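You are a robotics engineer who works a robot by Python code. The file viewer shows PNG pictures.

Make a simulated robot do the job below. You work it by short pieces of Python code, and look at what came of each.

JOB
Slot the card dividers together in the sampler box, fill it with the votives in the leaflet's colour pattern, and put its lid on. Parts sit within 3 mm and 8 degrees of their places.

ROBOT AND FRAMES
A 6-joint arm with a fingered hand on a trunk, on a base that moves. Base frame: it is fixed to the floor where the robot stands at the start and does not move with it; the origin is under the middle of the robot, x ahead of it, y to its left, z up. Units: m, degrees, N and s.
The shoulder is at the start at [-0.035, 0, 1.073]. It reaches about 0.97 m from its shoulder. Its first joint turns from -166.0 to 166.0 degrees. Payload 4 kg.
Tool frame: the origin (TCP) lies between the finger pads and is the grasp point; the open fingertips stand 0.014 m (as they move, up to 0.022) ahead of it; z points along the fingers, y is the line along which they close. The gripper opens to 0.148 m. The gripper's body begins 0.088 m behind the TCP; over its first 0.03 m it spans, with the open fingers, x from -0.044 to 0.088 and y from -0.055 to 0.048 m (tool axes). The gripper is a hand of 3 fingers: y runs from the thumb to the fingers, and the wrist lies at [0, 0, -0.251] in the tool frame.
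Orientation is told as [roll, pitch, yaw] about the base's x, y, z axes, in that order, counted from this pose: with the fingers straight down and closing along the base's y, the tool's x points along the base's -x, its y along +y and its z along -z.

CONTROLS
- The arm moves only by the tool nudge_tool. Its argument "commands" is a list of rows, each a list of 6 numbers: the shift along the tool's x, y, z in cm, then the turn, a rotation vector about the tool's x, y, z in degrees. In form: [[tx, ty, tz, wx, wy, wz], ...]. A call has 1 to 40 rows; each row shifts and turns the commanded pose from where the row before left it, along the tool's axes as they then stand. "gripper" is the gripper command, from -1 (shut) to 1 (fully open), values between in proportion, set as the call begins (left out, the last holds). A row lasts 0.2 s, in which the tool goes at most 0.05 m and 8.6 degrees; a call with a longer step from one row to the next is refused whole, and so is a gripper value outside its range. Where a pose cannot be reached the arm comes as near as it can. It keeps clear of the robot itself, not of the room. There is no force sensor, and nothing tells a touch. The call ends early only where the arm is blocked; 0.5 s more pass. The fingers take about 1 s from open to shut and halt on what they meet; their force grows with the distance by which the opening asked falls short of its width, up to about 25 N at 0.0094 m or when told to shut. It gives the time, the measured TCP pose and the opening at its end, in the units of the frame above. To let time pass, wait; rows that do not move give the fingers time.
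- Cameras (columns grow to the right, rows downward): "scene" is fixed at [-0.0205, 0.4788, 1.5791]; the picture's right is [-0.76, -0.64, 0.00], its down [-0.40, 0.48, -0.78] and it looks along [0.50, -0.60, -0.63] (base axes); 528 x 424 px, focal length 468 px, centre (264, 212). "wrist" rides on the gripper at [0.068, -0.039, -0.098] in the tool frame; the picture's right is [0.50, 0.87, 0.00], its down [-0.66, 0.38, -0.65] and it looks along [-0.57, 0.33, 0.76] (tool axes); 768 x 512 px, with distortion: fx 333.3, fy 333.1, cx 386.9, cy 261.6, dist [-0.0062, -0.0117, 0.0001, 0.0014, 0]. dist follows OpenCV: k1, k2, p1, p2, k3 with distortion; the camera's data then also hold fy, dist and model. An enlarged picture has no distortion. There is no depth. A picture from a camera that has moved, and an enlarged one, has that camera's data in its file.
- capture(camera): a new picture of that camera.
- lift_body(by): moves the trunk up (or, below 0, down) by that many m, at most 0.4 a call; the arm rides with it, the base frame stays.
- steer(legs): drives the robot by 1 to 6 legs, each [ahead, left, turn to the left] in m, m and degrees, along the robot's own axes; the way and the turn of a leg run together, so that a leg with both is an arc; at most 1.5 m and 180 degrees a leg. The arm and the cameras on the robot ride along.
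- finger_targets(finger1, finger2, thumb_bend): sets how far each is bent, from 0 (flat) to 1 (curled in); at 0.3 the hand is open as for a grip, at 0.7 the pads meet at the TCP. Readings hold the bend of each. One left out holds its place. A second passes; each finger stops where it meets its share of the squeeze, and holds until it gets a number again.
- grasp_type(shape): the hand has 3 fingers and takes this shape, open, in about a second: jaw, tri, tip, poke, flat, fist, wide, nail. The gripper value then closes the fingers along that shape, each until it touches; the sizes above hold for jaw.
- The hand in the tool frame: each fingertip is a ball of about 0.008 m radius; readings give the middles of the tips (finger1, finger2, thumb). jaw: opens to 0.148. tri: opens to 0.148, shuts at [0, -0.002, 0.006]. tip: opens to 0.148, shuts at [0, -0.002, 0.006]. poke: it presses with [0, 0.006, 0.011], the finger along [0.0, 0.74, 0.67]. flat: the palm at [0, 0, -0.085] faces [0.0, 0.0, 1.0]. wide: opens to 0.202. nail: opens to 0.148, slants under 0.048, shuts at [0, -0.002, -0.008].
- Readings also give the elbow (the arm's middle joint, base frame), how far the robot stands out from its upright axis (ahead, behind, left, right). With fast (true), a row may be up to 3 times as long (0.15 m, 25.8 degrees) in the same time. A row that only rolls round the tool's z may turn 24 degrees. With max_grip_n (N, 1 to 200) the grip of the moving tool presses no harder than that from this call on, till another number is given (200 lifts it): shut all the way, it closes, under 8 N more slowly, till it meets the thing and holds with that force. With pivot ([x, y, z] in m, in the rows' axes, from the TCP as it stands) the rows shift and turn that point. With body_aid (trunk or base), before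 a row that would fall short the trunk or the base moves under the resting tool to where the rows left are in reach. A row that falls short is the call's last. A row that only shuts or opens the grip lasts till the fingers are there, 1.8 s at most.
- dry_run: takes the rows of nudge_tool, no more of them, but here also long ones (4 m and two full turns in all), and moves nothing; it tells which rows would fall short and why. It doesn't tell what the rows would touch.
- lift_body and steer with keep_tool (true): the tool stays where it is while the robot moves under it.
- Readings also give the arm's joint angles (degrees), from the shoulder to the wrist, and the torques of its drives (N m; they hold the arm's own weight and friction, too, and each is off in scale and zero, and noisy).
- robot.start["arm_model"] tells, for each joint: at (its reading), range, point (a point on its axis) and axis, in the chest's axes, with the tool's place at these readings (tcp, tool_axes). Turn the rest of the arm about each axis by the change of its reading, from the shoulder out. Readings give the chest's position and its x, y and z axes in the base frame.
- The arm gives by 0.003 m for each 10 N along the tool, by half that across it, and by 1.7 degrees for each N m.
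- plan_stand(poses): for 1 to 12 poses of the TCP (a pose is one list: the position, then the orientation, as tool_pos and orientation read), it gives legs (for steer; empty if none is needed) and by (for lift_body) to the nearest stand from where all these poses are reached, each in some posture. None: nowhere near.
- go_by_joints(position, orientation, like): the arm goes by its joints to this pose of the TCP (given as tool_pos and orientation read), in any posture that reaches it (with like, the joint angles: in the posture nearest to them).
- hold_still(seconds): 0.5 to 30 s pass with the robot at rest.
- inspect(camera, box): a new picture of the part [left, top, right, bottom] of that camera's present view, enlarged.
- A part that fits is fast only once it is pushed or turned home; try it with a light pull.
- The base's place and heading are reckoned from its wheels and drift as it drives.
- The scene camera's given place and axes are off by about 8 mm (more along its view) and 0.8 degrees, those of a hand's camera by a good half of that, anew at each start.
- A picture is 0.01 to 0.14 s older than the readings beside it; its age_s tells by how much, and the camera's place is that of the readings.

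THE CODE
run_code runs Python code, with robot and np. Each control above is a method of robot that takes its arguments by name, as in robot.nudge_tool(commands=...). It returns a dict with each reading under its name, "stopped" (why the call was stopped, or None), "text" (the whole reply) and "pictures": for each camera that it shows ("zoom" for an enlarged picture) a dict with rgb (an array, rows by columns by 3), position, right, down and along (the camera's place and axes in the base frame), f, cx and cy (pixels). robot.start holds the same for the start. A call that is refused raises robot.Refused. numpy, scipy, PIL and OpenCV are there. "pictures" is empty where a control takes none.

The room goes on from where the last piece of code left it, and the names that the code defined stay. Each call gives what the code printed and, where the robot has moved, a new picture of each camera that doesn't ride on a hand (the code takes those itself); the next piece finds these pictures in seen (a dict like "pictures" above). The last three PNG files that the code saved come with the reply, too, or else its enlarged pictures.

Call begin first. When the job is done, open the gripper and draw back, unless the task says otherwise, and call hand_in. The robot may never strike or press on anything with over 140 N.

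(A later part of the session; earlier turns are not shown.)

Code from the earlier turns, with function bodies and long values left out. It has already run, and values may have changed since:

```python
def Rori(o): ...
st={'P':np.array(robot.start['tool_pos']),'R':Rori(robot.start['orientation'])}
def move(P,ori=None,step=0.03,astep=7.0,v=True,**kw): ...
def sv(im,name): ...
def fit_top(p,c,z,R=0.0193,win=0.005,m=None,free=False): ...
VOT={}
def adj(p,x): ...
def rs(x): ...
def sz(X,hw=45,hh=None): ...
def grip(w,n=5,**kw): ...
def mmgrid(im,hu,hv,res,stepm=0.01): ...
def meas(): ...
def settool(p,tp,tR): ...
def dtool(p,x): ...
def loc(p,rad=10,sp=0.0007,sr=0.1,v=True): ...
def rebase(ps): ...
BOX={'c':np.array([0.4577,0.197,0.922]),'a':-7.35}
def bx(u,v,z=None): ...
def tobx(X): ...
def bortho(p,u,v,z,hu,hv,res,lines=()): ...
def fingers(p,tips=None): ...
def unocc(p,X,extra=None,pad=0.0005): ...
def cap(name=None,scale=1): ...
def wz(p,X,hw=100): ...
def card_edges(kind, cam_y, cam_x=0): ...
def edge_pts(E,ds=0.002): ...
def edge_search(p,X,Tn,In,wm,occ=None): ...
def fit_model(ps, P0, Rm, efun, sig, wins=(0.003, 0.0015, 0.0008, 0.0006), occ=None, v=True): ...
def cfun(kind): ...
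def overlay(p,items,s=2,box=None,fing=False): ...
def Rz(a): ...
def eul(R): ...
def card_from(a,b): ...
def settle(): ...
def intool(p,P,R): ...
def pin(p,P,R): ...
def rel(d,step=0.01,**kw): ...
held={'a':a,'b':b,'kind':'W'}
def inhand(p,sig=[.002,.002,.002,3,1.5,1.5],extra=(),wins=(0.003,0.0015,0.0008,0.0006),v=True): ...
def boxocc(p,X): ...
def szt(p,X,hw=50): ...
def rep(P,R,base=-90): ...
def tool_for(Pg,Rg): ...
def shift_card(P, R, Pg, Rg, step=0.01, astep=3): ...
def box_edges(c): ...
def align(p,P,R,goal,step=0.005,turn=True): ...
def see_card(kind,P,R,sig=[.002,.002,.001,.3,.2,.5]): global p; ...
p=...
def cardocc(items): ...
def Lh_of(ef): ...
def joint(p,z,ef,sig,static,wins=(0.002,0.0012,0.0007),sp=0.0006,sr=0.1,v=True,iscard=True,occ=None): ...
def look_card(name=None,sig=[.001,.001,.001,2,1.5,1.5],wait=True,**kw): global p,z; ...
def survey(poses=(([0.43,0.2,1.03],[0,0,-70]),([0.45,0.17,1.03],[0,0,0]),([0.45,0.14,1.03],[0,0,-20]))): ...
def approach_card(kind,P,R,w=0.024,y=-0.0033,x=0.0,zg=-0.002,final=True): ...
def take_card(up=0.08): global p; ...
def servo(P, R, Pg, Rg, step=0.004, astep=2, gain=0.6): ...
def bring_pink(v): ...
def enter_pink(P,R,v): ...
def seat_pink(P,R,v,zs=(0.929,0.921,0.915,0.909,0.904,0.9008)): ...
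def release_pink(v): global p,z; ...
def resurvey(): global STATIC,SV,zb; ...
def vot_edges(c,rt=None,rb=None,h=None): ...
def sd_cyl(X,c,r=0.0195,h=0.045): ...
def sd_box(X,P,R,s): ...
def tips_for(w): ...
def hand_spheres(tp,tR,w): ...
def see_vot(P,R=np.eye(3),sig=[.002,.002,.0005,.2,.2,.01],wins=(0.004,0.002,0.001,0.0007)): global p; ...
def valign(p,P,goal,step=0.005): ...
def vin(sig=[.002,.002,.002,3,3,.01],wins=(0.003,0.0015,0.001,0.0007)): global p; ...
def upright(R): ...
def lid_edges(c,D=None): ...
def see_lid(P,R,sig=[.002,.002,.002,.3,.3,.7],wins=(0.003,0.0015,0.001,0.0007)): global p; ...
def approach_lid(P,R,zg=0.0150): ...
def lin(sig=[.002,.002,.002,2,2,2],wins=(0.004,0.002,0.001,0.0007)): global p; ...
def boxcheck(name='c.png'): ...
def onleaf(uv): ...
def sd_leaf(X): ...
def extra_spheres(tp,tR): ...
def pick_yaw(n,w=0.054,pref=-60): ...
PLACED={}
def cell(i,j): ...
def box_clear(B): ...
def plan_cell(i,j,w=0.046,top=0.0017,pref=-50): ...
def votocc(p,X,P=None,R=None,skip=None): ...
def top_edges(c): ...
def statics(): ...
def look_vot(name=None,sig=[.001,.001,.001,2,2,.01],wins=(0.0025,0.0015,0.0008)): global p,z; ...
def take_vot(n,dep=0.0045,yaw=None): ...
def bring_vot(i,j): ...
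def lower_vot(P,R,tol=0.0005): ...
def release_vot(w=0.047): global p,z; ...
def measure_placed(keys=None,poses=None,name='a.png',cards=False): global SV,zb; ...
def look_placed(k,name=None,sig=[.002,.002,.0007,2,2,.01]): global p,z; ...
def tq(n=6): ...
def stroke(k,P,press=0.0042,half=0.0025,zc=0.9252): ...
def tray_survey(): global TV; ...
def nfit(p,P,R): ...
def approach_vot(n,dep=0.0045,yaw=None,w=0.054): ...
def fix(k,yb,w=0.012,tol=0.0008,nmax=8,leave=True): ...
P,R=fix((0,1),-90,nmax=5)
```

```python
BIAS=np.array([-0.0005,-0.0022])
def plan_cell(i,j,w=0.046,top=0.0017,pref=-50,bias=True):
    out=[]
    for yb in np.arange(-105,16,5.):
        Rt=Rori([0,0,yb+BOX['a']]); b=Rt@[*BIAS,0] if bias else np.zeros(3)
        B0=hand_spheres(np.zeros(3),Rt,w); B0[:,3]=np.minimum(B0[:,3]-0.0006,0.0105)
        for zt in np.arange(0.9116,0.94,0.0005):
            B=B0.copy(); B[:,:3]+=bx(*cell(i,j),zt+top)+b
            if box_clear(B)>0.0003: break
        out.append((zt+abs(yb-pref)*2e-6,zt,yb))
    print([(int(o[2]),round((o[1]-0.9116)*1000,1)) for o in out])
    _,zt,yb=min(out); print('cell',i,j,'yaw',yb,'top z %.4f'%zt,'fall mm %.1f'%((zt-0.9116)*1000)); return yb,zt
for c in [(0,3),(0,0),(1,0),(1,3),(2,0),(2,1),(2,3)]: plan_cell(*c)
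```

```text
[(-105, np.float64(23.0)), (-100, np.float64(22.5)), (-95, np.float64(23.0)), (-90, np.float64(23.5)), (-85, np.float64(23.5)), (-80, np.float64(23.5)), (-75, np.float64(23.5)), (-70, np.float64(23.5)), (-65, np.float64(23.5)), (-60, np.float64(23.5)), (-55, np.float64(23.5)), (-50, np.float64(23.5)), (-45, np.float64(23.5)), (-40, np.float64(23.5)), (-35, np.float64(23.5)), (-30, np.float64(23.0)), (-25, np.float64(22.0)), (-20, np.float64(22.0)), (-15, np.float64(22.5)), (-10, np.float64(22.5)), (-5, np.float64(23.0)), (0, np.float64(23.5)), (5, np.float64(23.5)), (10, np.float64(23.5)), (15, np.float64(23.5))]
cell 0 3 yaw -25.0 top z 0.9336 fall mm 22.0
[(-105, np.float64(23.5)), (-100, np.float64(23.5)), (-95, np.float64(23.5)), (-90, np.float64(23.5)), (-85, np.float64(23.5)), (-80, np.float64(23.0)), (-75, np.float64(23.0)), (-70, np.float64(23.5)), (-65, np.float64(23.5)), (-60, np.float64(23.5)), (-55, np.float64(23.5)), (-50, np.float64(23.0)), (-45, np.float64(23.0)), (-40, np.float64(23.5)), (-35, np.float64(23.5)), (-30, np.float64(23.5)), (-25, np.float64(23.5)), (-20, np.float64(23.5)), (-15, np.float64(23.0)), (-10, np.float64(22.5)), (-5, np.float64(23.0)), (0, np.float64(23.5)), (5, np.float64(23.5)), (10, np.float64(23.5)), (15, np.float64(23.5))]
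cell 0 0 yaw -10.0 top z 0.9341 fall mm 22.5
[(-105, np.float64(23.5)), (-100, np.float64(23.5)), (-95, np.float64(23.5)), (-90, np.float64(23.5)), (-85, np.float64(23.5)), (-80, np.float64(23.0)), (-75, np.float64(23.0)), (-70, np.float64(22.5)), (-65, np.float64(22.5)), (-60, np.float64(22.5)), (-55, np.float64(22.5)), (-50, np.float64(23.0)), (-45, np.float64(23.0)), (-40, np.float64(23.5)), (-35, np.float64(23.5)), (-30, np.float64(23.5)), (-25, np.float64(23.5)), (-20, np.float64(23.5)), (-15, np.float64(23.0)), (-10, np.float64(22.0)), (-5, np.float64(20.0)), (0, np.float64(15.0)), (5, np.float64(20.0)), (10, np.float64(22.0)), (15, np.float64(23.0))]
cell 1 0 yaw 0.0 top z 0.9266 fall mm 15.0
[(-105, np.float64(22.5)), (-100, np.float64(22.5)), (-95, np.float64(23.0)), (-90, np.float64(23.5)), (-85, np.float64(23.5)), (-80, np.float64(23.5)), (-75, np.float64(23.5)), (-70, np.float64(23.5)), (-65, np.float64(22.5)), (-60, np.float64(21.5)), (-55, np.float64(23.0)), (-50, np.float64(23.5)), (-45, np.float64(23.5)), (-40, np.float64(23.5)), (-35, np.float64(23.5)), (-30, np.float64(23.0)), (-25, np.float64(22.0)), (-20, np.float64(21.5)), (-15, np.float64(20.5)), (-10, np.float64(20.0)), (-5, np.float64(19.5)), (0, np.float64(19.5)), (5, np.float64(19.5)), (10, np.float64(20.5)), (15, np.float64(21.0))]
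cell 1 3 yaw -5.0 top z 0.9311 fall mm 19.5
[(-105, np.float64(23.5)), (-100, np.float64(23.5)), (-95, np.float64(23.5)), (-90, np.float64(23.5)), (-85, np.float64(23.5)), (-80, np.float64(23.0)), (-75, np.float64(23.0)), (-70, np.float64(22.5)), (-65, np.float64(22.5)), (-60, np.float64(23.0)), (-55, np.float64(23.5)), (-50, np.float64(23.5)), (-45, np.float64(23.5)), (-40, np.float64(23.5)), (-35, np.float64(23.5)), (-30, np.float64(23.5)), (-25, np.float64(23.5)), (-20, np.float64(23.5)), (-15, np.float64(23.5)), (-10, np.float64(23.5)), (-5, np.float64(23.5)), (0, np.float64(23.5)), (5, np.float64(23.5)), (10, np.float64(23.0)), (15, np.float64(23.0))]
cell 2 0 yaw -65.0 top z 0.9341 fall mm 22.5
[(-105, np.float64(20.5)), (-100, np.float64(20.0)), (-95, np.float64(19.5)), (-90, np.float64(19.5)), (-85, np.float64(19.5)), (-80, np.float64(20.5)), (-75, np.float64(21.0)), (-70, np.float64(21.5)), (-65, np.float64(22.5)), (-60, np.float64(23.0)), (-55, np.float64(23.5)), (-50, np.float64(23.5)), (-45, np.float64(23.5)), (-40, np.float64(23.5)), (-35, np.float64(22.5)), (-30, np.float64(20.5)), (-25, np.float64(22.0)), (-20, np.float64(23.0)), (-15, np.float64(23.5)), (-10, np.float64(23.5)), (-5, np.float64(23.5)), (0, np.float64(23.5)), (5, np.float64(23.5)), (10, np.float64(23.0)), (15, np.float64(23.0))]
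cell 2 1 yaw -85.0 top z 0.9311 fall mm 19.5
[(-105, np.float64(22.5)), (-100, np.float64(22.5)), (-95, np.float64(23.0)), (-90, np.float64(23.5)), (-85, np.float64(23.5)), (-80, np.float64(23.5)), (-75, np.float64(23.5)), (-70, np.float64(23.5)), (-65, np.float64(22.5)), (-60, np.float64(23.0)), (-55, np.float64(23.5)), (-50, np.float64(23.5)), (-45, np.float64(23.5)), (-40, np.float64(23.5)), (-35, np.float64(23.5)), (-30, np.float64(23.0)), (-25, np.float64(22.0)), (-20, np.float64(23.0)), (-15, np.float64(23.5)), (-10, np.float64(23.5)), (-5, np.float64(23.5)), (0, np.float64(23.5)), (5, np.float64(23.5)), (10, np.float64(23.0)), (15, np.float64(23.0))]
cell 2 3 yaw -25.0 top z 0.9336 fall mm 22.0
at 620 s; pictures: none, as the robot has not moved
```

```python
def plan_cell(i,j,w=0.046,top=0.0017,pref=-50,bias=True,ybs=None):
    out=[]
    for yb in (ybs or np.arange(-105,16,5.)):
        Rt=Rori([0,0,yb+BOX['a']]); b=Rt@[*BIAS,0] if bias else np.zeros(3)
        B0=hand_spheres(np.zeros(3),Rt,w); B0[:,3]=np.minimum(B0[:,3]-0.0006,0.0105)
        for zt in np.arange(0.9116,0.94,0.0005):
            B=B0.copy(); B[:,:3]+=bx(*cell(i,j),zt+top)+b
            if box_clear(B)>0.0003: break
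        out.append((zt+abs(yb-pref)*2e-6,zt,yb))
    _,zt,yb=min(out); print('cell',i,j,'yaw',yb,'top z %.4f'%zt,'fall mm %.1f'%((zt-0.9116)*1000)); return yb,zt
def bring_vot(i,j,bias=True,ybs=None):
    yb,zt=plan_cell(i,j,bias=bias,ybs=ybs); held['cell']=np.array(cell(i,j)); held['ij']=(i,j); held['zt']=zt; held['yb']=yb
    held['aim']=held['cell']+((Rori([0,0,yb])@[*BIAS,0])[:2] if bias else 0); print('aim off mm',((held['aim']-held['cell'])*1000).round(2))
    if st['P'][0]>0.5: move([0.49,min(st['P'][1],-0.24),0.995],step=0.025,v=False)
    move([0.46,-0.05,0.995],[0,0,yb+BOX['a']],step=0.03,v=False); move(bx(*held['aim'],0.985),step=0.03,v=False)
    vin(); P,R=look_vot(wins=(0.004,0.002,0.001))
    assert held['a'][2]<0.004
    servo(P,R,bx(*held['aim'],0.955),upright(R),step=0.008); P,R=look_vot()
    return P,R
def lower_vot(P,R,tol=0.0005):
    zt=held['zt']
    servo(P,R,bx(*held['aim'],zt),upright(R),step=0.004); P,R=look_vot(name=1)
    for k in range(2):
        C=P-R[:,2]*0.0225
        if np.linalg.norm(tobx(C)-held['aim'])<tol and abs(P[2]-zt)<0.001 and np.degrees(np.arccos(R[2,2]))<0.9: break
        servo(P,R,bx(*held['aim'],zt),upright(R),gain=0.5); P,R=look_vot(name=1)
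    return P,R
take_vot('R2'); P,R=bring_vot(0,3); P,R=look_vot(name=1)
```

```text
R2 yaw -60.0 clear mm 35.1
fit n 160 inl 0.80 d mm [-0.54  0.86  0.52] deg [-0.09 -0.49 -0.  ] sd [0.12 0.09 0.2  0.12 0.12 0.01]
   in tool mm [ 2.33  3.79 30.21] axis [ 0.36 -0.4 ]
fit n 161 inl 0.78 d mm [-0.59  1.07 -0.22] deg [-0.4  -0.33 -0.  ] sd [0.13 0.09 0.18 0.13 0.14 0.01]
   in tool mm [ 0.15 -0.78  1.46] axis [ 0.59 -0.1 ]
grip 0 -> 0.0361 [0.61, 0.6, 0.6] [[0.0208, 0.0116, 0.0052], [-0.0218, 0.013, 0.0053], [0.0001, -0.0269, 0.0059]]
   in tool mm [ 0.55 -0.72  0.9 ] axis [1.04 0.13] w 0.0361 tips z [0.0052, 0.0053, 0.0059]
   in tool mm [ 0.54 -0.79  0.89] axis [1.05 0.02] w 0.0361 tips z [0.0052, 0.0053, 0.0059]
cell 0 3 yaw -25.0 top z 0.9336 fall mm 22.0
aim off mm [-0.48 -2.21]
   in tool mm [ 0.59 -1.33  0.54] axis [ 0.76 -0.44] w 0.0361 tips z [0.006, 0.0069, 0.0059]
  centre off mm [-2.52 -5.35] top z 0.9861 tilt [-1.27 -0.29] | in tool [ 0.77 -1.72  0.3 ] [ 0.98 -0.55] w 0.0361
  centre off mm [-0.42 -2.28] top z 0.9554 tilt [ 0.49 -0.9 ] | in tool [ 0.61 -1.75  0.07] [-0.04 -1.27] w 0.0368
  centre off mm [-0.36 -2.25] top z 0.9553 tilt [ 0.45 -1.  ] | in tool [ 0.53 -1.73  0.2 ] [-0.06 -1.37] w 0.0368
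at 640 s; pictures: scene, a.png, b.png
```

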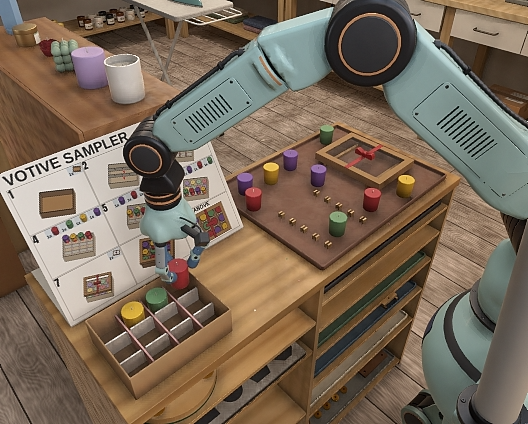

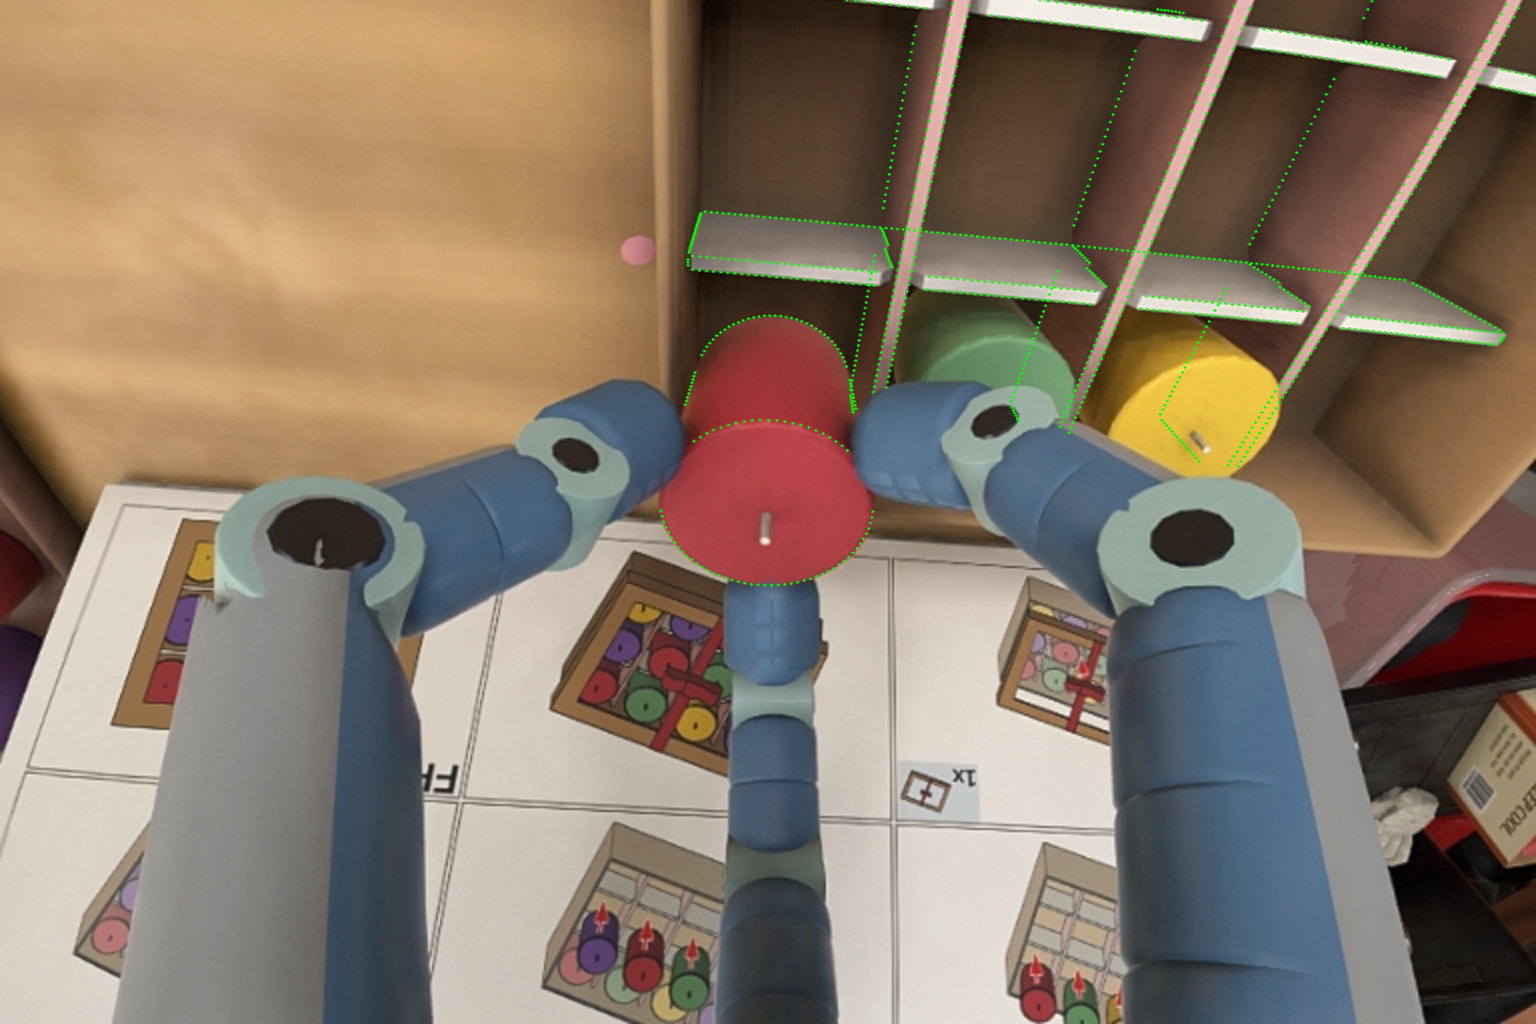

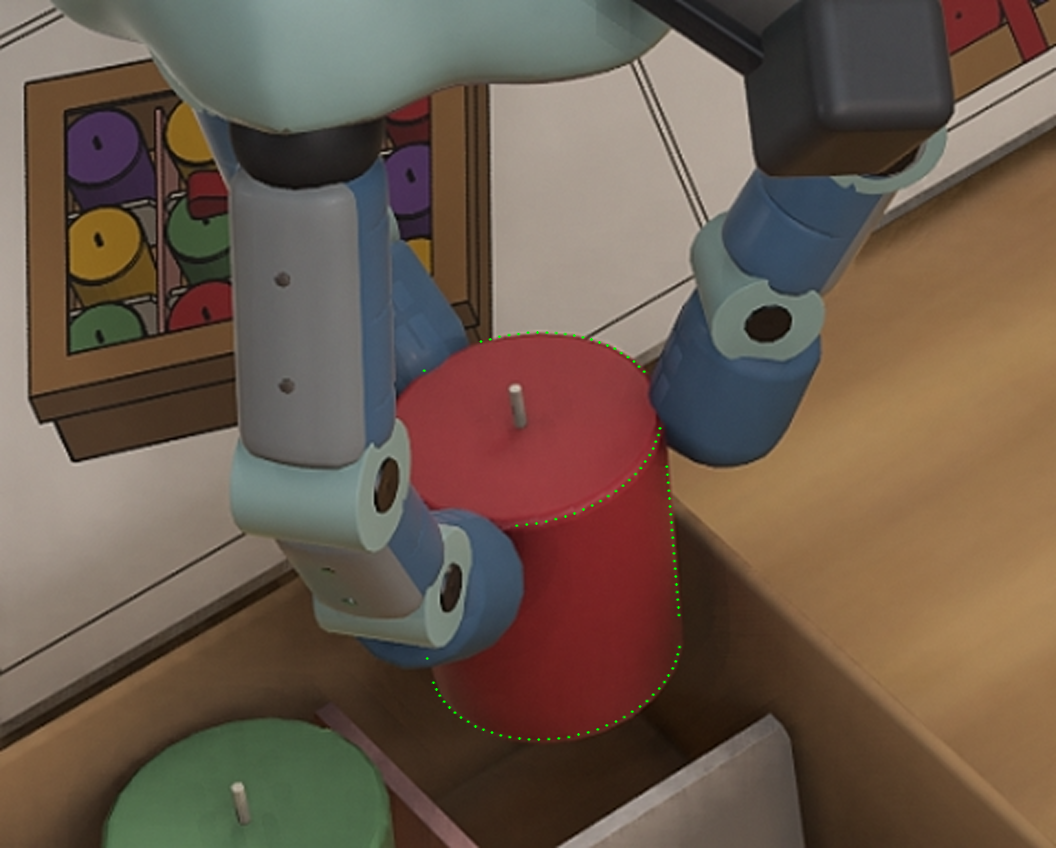

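```python
def lower_vot(P,R,tol=0.0005):
    zt=held['zt']+max(0,0.0017-held['a'][2])-0.0003
    servo(P,R,bx(*held['aim'],zt),upright(R),step=0.004); P,R=look_vot(name=1)
    for k in range(2):
        C=P-R[:,2]*0.0225
        if np.linalg.norm(tobx(C)-held['aim'])<tol and abs(P[2]-zt)<0.001 and np.degrees(np.arccos(R[2,2]))<0.9: break
        servo(P,R,bx(*held['aim'],zt),upright(R),gain=0.5); P,R=look_vot(name=1)
    return P,R
P,R=lower_vot(P,R)
assert np.linalg.norm(tobx(P)-held['aim'])<0.001
P,R=release_vot()
```

```text
centre off mm [-0.8  -2.75] top z 0.9361 tilt [-1.41 -0.12] | in tool [ 1.3  -2.25 -0.13] [ 1.62 -1.97] w 0.0362
  centre off mm [-1.02 -2.64] top z 0.9361 tilt [-0.56 -0.35] | in tool [ 1.27 -2.39 -0.09] [ 1.82 -2.25] w 0.0362
  centre off mm [-0.73 -2.32] top z 0.9361 tilt [-0.51 -0.01] | in tool [ 1.23 -2.59 -0.12] [ 2.12 -2.34] w 0.0365
grip 0.047 -> 0.0459 [0.58, 0.6, 0.57] [[0.0268, 0.0144, 0.006], [-0.0251, 0.0133, 0.0047], [0.0002, -0.032, 0.0062]]
  centre off mm [ 2.58 -2.8 ] top z 0.9121 tilt [0.73 0.65] | in tool [-5.64  0.91 23.68] [ 0.23 -0.98] w 0.0455
at 649 s; pictures: scene, a.png, b.png
```

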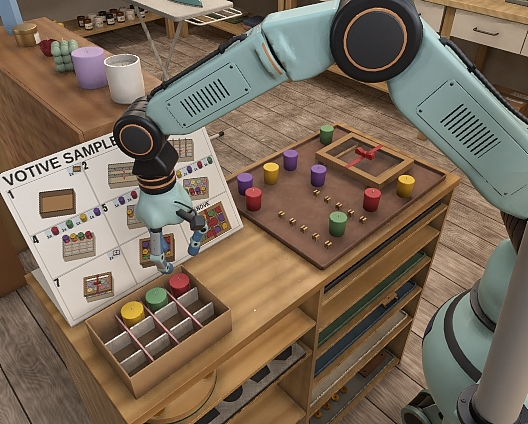

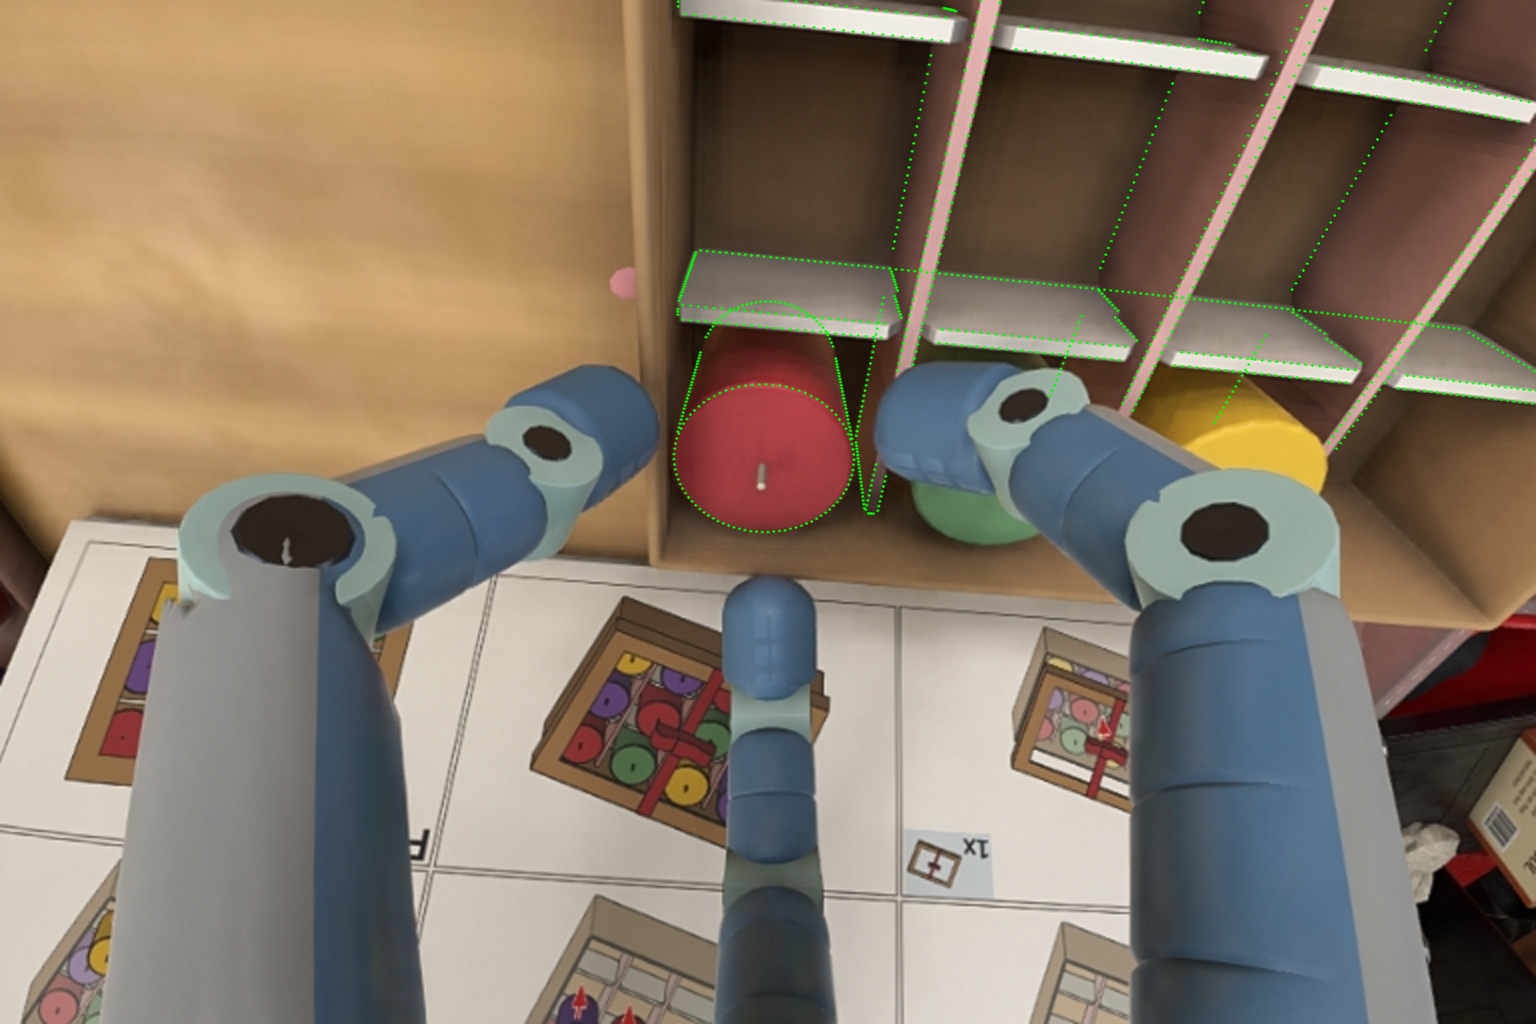

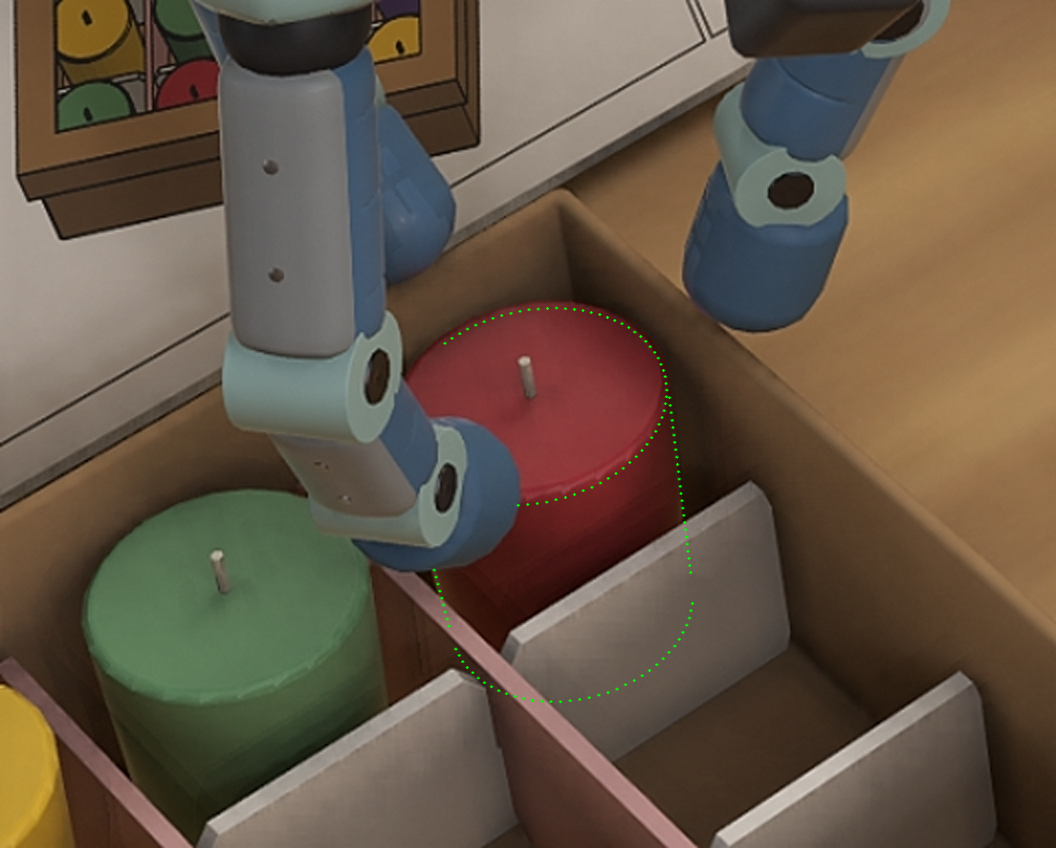

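```python
def wall_clear(B):
    Rb=Rz(BOX['a']); obs=[(bx(s*0.075,0),Rb,[0.0015,0.1015,0.06]) for s in(-1,1)]+[(bx(0,s*0.1),Rb,[0.0765,0.0015,0.06]) for s in(-1,1)]
    return min([(sd_box(B[:,:3],*o)-B[:,3]).min() for o in obs])
def stroke_clear(k,yb,w,u0,zt=0.9245):
    B=hand_spheres(np.zeros(3),Rori([0,0,yb+BOX['a']]),w); B[:,3]=np.minimum(B[:,3]-0.0006,0.0105); B[:,:3]+=bx(*(np.array(cell(*k))+u0),zt); return wall_clear(B)
for w in (0.012,0.006,0.003):
    for u0 in ([0.0026,-0.0028],[0,0],[-0.002,0.002]):
        print(w,u0,[(int(yb),round(float(stroke_clear((0,3),yb,w,np.array(u0)))*1000,1)) for yb in range(-105,16,10)])
```

```text
0.012 [0.0026, -0.0028] [(-105, -5.2), (-95, -4.4), (-85, -3.1), (-75, -1.3), (-65, -2.9), (-55, -4.3), (-45, -5.1), (-35, -5.5), (-25, -5.5), (-15, -5.2), (-5, -5.7), (5, -5.7), (15, -5.2)]
0.012 [0, 0] [(-105, -3.0), (-95, -2.0), (-85, -0.7), (-75, 1.2), (-65, -0.7), (-55, -2.0), (-45, -3.0), (-35, -3.5), (-25, -3.5), (-15, -3.0), (-5, -3.5), (5, -3.5), (15, -3.0)]
0.012 [-0.002, 0.002] [(-105, -1.3), (-95, -0.4), (-85, 1.1), (-75, 3.0), (-65, 1.1), (-55, -0.4), (-45, -1.3), (-35, -1.8), (-25, -1.8), (-15, -1.3), (-5, -1.8), (5, -1.8), (15, -1.3)]
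0.006 [0.0026, -0.0028] [(-105, -3.2), (-95, -2.4), (-85, -1.3), (-75, 0.3), (-65, -1.1), (-55, -2.2), (-45, -3.0), (-35, -3.4), (-25, -3.4), (-15, -3.2), (-5, -3.6), (5, -3.6), (15, -3.2)]
0.006 [0, 0] [(-105, -1.0), (-95, -0.2), (-85, 1.1), (-75, 2.8), (-65, 1.1), (-55, -0.2), (-45, -1.0), (-35, -1.4), (-25, -1.4), (-15, -1.0), (-5, -1.4), (5, -1.4), (15, -1.0)]
0.006 [-0.002, 0.002] [(-105, 0.7), (-95, 1.5), (-85, 2.8), (-75, 4.5), (-65, 2.8), (-55, 1.5), (-45, 0.7), (-35, 0.3), (-25, 0.3), (-15, 0.7), (-5, 0.3), (5, 0.3), (15, 0.7)]
0.003 [0.0026, -0.0028] [(-105, -2.4), (-95, -1.7), (-85, -0.6), (-75, 0.9), (-65, -0.5), (-55, -1.6), (-45, -2.3), (-35, -2.6), (-25, -2.6), (-15, -2.4), (-5, -2.8), (5, -2.8), (15, -2.4)]
0.003 [0, 0] [(-105, -0.2), (-95, 0.5), (-85, 1.7), (-75, 3.2), (-65, 1.7), (-55, 0.5), (-45, -0.2), (-35, -0.6), (-25, -0.6), (-15, -0.2), (-5, -0.6), (5, -0.6), (15, -0.2)]
0.003 [-0.002, 0.002] [(-105, 1.3), (-95, 2.1), (-85, 3.3), (-75, 5.0), (-65, 3.3), (-55, 2.1), (-45, 1.3), (-35, 0.9), (-25, 0.9), (-15, 1.3), (-5, 0.9), (5, 0.9), (15, 1.3)]
at 649 s; pictures: none, as the robot has not moved
```

```python
def stroke(k,P,press=0.0042,half=0.0025,zc=0.9252,yb=None,w=0.012):
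    off=tobx(P)-cell(*k); d=-off/np.linalg.norm(off); o0=off-d*half
    if yb is not None:
        for _ in range(14):
            if stroke_clear(k,yb,w,o0)>0.0012: break
            o0=o0+d*0.0005
        print(' start',(o0*1000).round(1),'clear %.1f'%(stroke_clear(k,yb,w,o0)*1000),end='')
    u0=np.array(cell(*k))+o0
    rel(bx(*u0,0.938)-p['tp'],step=0.005); rel([0,0,-0.009],step=0.005); t0=tq(2)
    rel([0,0,zc-press-0.929],step=0.002); t1=tq(2); r=np.hypot(st['P'][0]+0.007,st['P'][1]+0.167)
    rel(Rz(BOX['a'])@[*(d*2*half),0],step=0.0007)
    rel([0,0,press+0.003],step=0.0015); rel([0,0,0.018],step=0.006); print(' force N %.1f'%((t1[1]-t0[1])/r)); return look_placed(k)
def fix(k,yb,w=0.012,tol=0.0008,nmax=8,leave=True,start=True,**kw):
    if start:
        move([*PLACED[k][:2],0.985],[0,0,yb+BOX['a']],gripper=w/0.148*2-1,v=False); grip(w,n=3)
        move([*PLACED[k][:2],0.945],step=0.012,v=False)
    P,R=look_placed(k)
    for n in range(nmax):
        if np.linalg.norm(tobx(P)-cell(*k))<tol: break
        P,R=stroke(k,P,yb=yb,w=w,**kw)
    if leave: rel([0,0,0.985-st['P'][2]],step=0.02)
    return P,R
P,R=fix((0,3),-75,w=0.006,nmax=2,leave=False); P,R=look_placed((0,3),name=1)
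```

```text
grip 0.006 -> 0.0053 [0.68, 0.69, 0.68] [[0.0081, 0.0052, 0.0057], [-0.0082, 0.0049, 0.0058], [-0.0003, -0.011, 0.0057]]
  top off mm [ 1.84 -2.57] z 0.9124 tilt [-0.86  0.36] | tcp off [-0.31 -5.29] z 0.9466 tips [0.0057, 0.006, 0.0057]
 start [ 1.  -1.4] clear 1.5 force N 6.0
  top off mm [ 1.13 -1.25] z 0.9115 tilt [ 0.74 -0.87] | tcp off [-1.25  2.81] z 0.9469 tips [0.005, 0.0055, 0.0064]
 start [ 1.5 -1.6] clear 1.3 force N 8.8
  top off mm [ 0.77 -0.6 ] z 0.9116 tilt [ 1.1  -0.88] | tcp off [-1.52  1.82] z 0.9456 tips [0.0051, 0.0066, 0.0057]
  top off mm [ 0.78 -0.62] z 0.9116 tilt [ 0.85 -0.77] | tcp off [-1.53  1.84] z 0.9455 tips [0.0051, 0.0066, 0.0057]
at 674 s; pictures: scene, a.png, b.png
```

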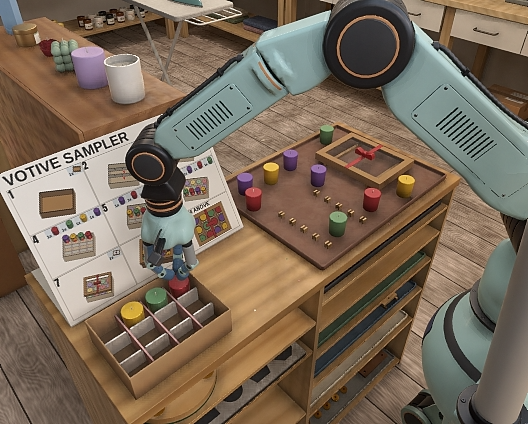

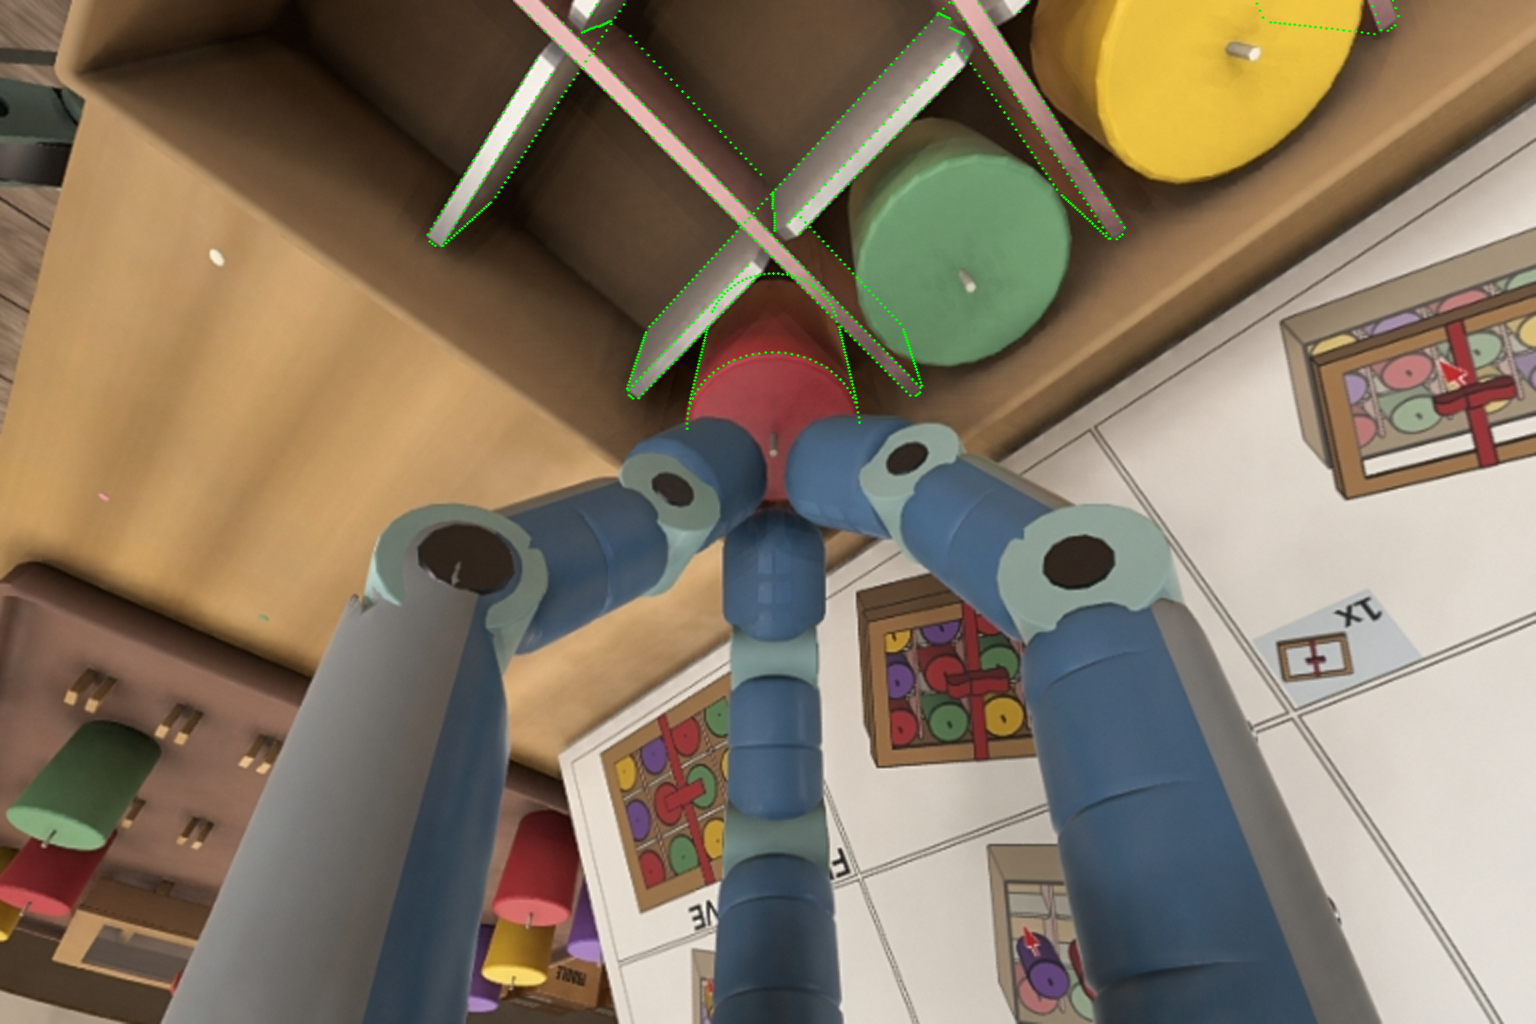

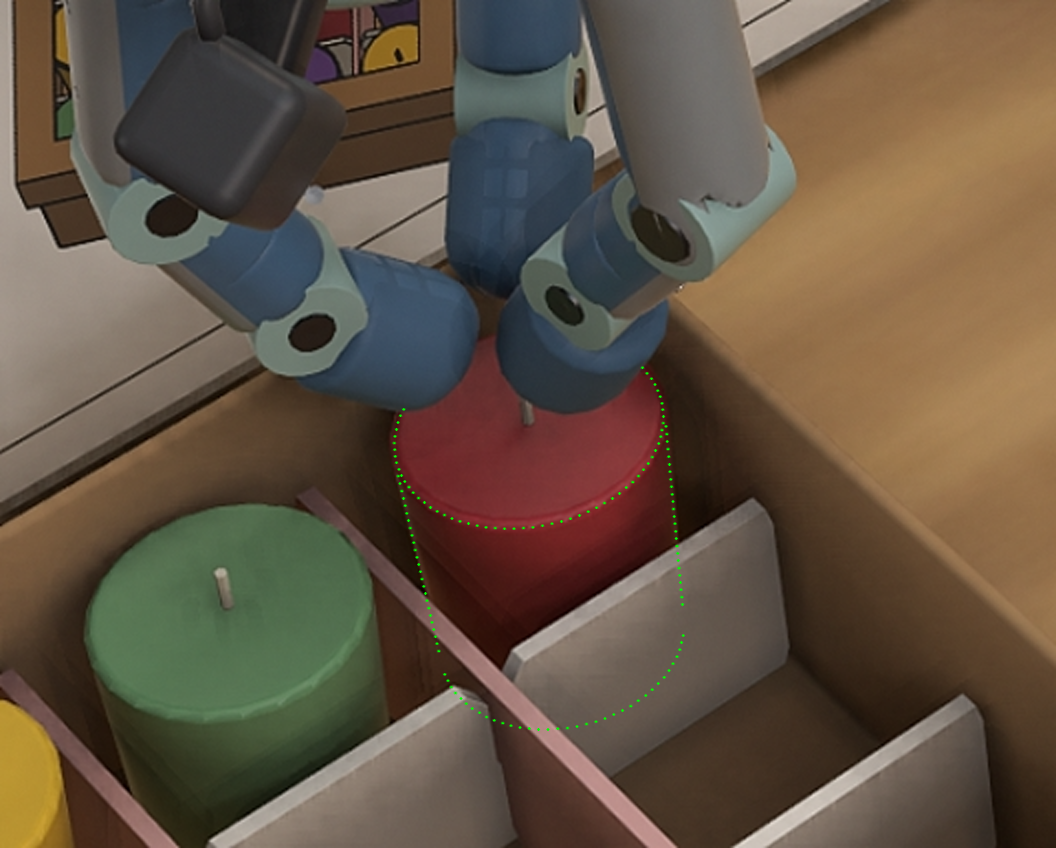

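```python
rel([0,0,0.985-st['P'][2]],step=0.02)
BIAS=np.array([0,-0.0012])
take_vot('P3'); P,R=bring_vot(0,0); held['zt']+=0.0005; P,R=lower_vot(P,R)
```

```text
P3 yaw -60.0 clear mm 35.3
fit n 162 inl 0.91 d mm [-0.3  -0.38  0.14] deg [ 0.1  -0.42  0.  ] sd [0.11 0.08 0.19 0.12 0.12 0.01]
   in tool mm [ 0.1   2.85 30.35] axis [ 0.17 -0.71]
fit n 162 inl 0.80 d mm [0.83 1.37 1.1 ] deg [-0.07 -0.37 -0.  ] sd [0.12 0.09 0.15 0.13 0.13 0.01]
   in tool mm [0.6  0.43 1.59] axis [ 0.29 -0.66]
grip 0 -> 0.0351 [0.61, 0.6, 0.61] [[0.022, 0.0129, 0.0058], [-0.0223, 0.0126, 0.0066], [-0.0003, -0.0252, 0.0066]]
   in tool mm [0.75 0.64 0.52] axis [ 0.83 -0.23] w 0.0351 tips z [0.0058, 0.0066, 0.0066]
   in tool mm [0.69 0.59 0.55] axis [ 0.84 -0.38] w 0.0351 tips z [0.0058, 0.0066, 0.0066]
cell 0 0 yaw -50.0 top z 0.9346 fall mm 23.0
aim off mm [-0.92 -0.77]
   in tool mm [ 1.63  0.28 -0.07] axis [ 1.91 -0.98] w 0.0344 tips z [0.0057, 0.0066, 0.0066]
  centre off mm [-3.73 -2.57] top z 0.9869 tilt [-1.17  0.84] | in tool [1.42 0.44 0.4 ] [ 1.67 -0.5 ] w 0.0344
  centre off mm [-0.63 -1.38] top z 0.9545 tilt [-0.5   0.16] | in tool [1.47 0.47 0.35] [ 1.66 -0.65] w 0.0345
  centre off mm [-0.79 -1.23] top z 0.9367 tilt [-0.89 -0.07] | in tool [1.44 0.37 0.15] [ 2.23 -1.16] w 0.0345
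at 698 s; pictures: scene, a.png, b.png
```

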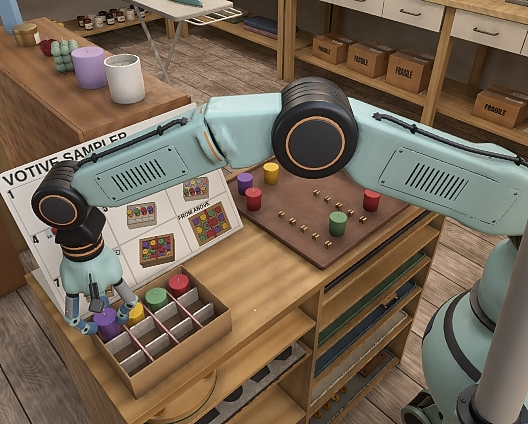

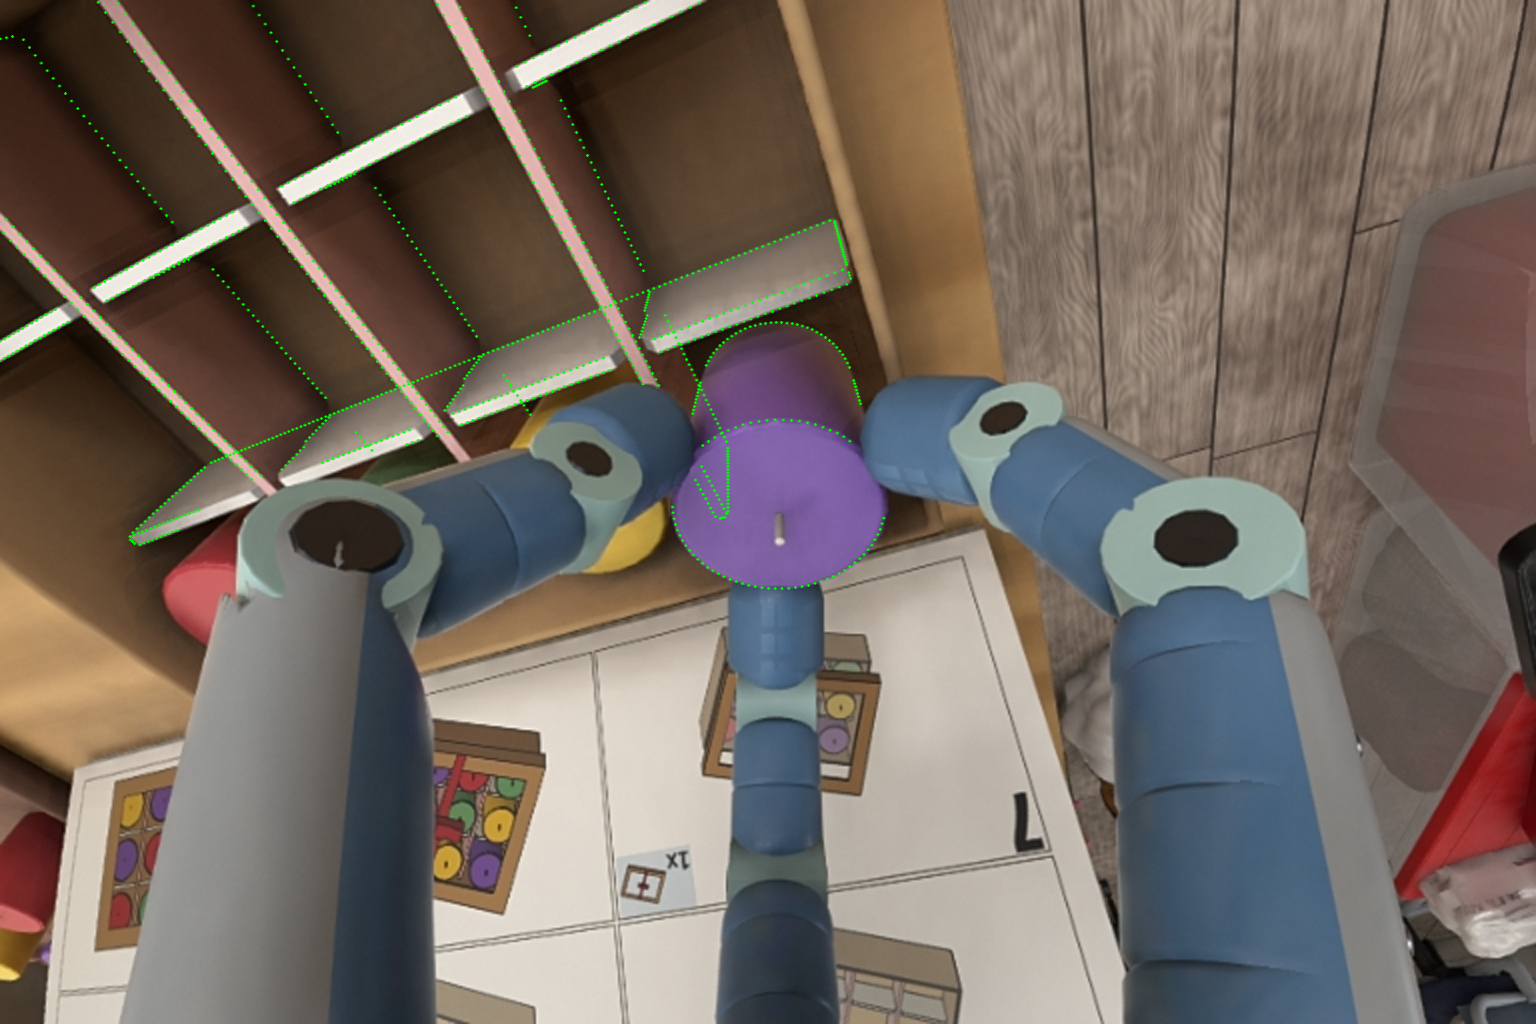

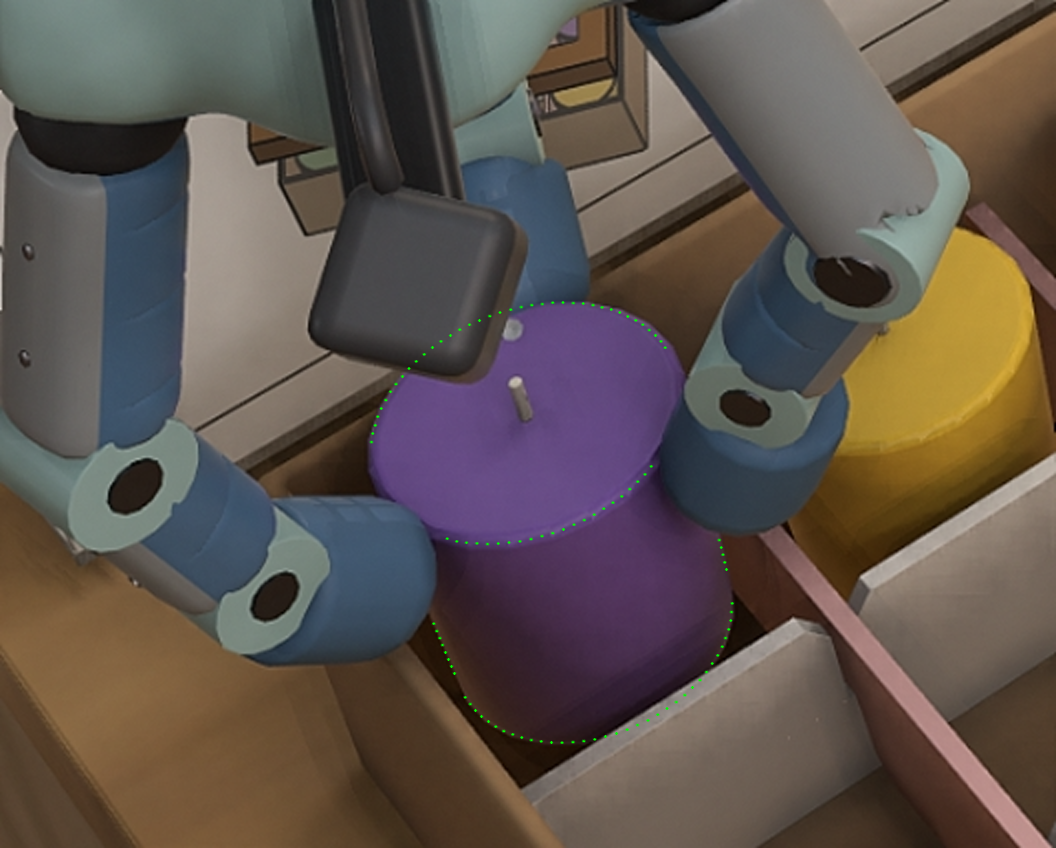

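```python
P,R=release_vot()
for w in (0.006,):
    for u0 in ([0,0],):
        print(w,u0,[(int(yb),round(float(stroke_clear((0,0),yb,w,np.array(u0)))*1000,1)) for yb in range(-115,26,10)])
```

```text
grip 0.047 -> 0.0464 [0.57, 0.57, 0.58] [[0.0281, 0.0169, 0.0056], [-0.0264, 0.0159, 0.0062], [-0.0001, -0.0321, 0.0064]]
  centre off mm [ 1.33 -5.36] top z 0.9126 tilt [-0.99 -0.31] | in tool [-4.02 -0.47 23.34] [ 2.19 -1.41] w 0.0464
0.006 [0, 0] [(-115, 1.1), (-105, 2.8), (-95, 1.1), (-85, -0.2), (-75, -1.0), (-65, -1.4), (-55, -1.4), (-45, -1.0), (-35, -1.4), (-25, -1.4), (-15, -1.0), (-5, -0.2), (5, 1.1), (15, 2.8), (25, 1.1)]
at 703 s; pictures: scene, a.png, b.png
```

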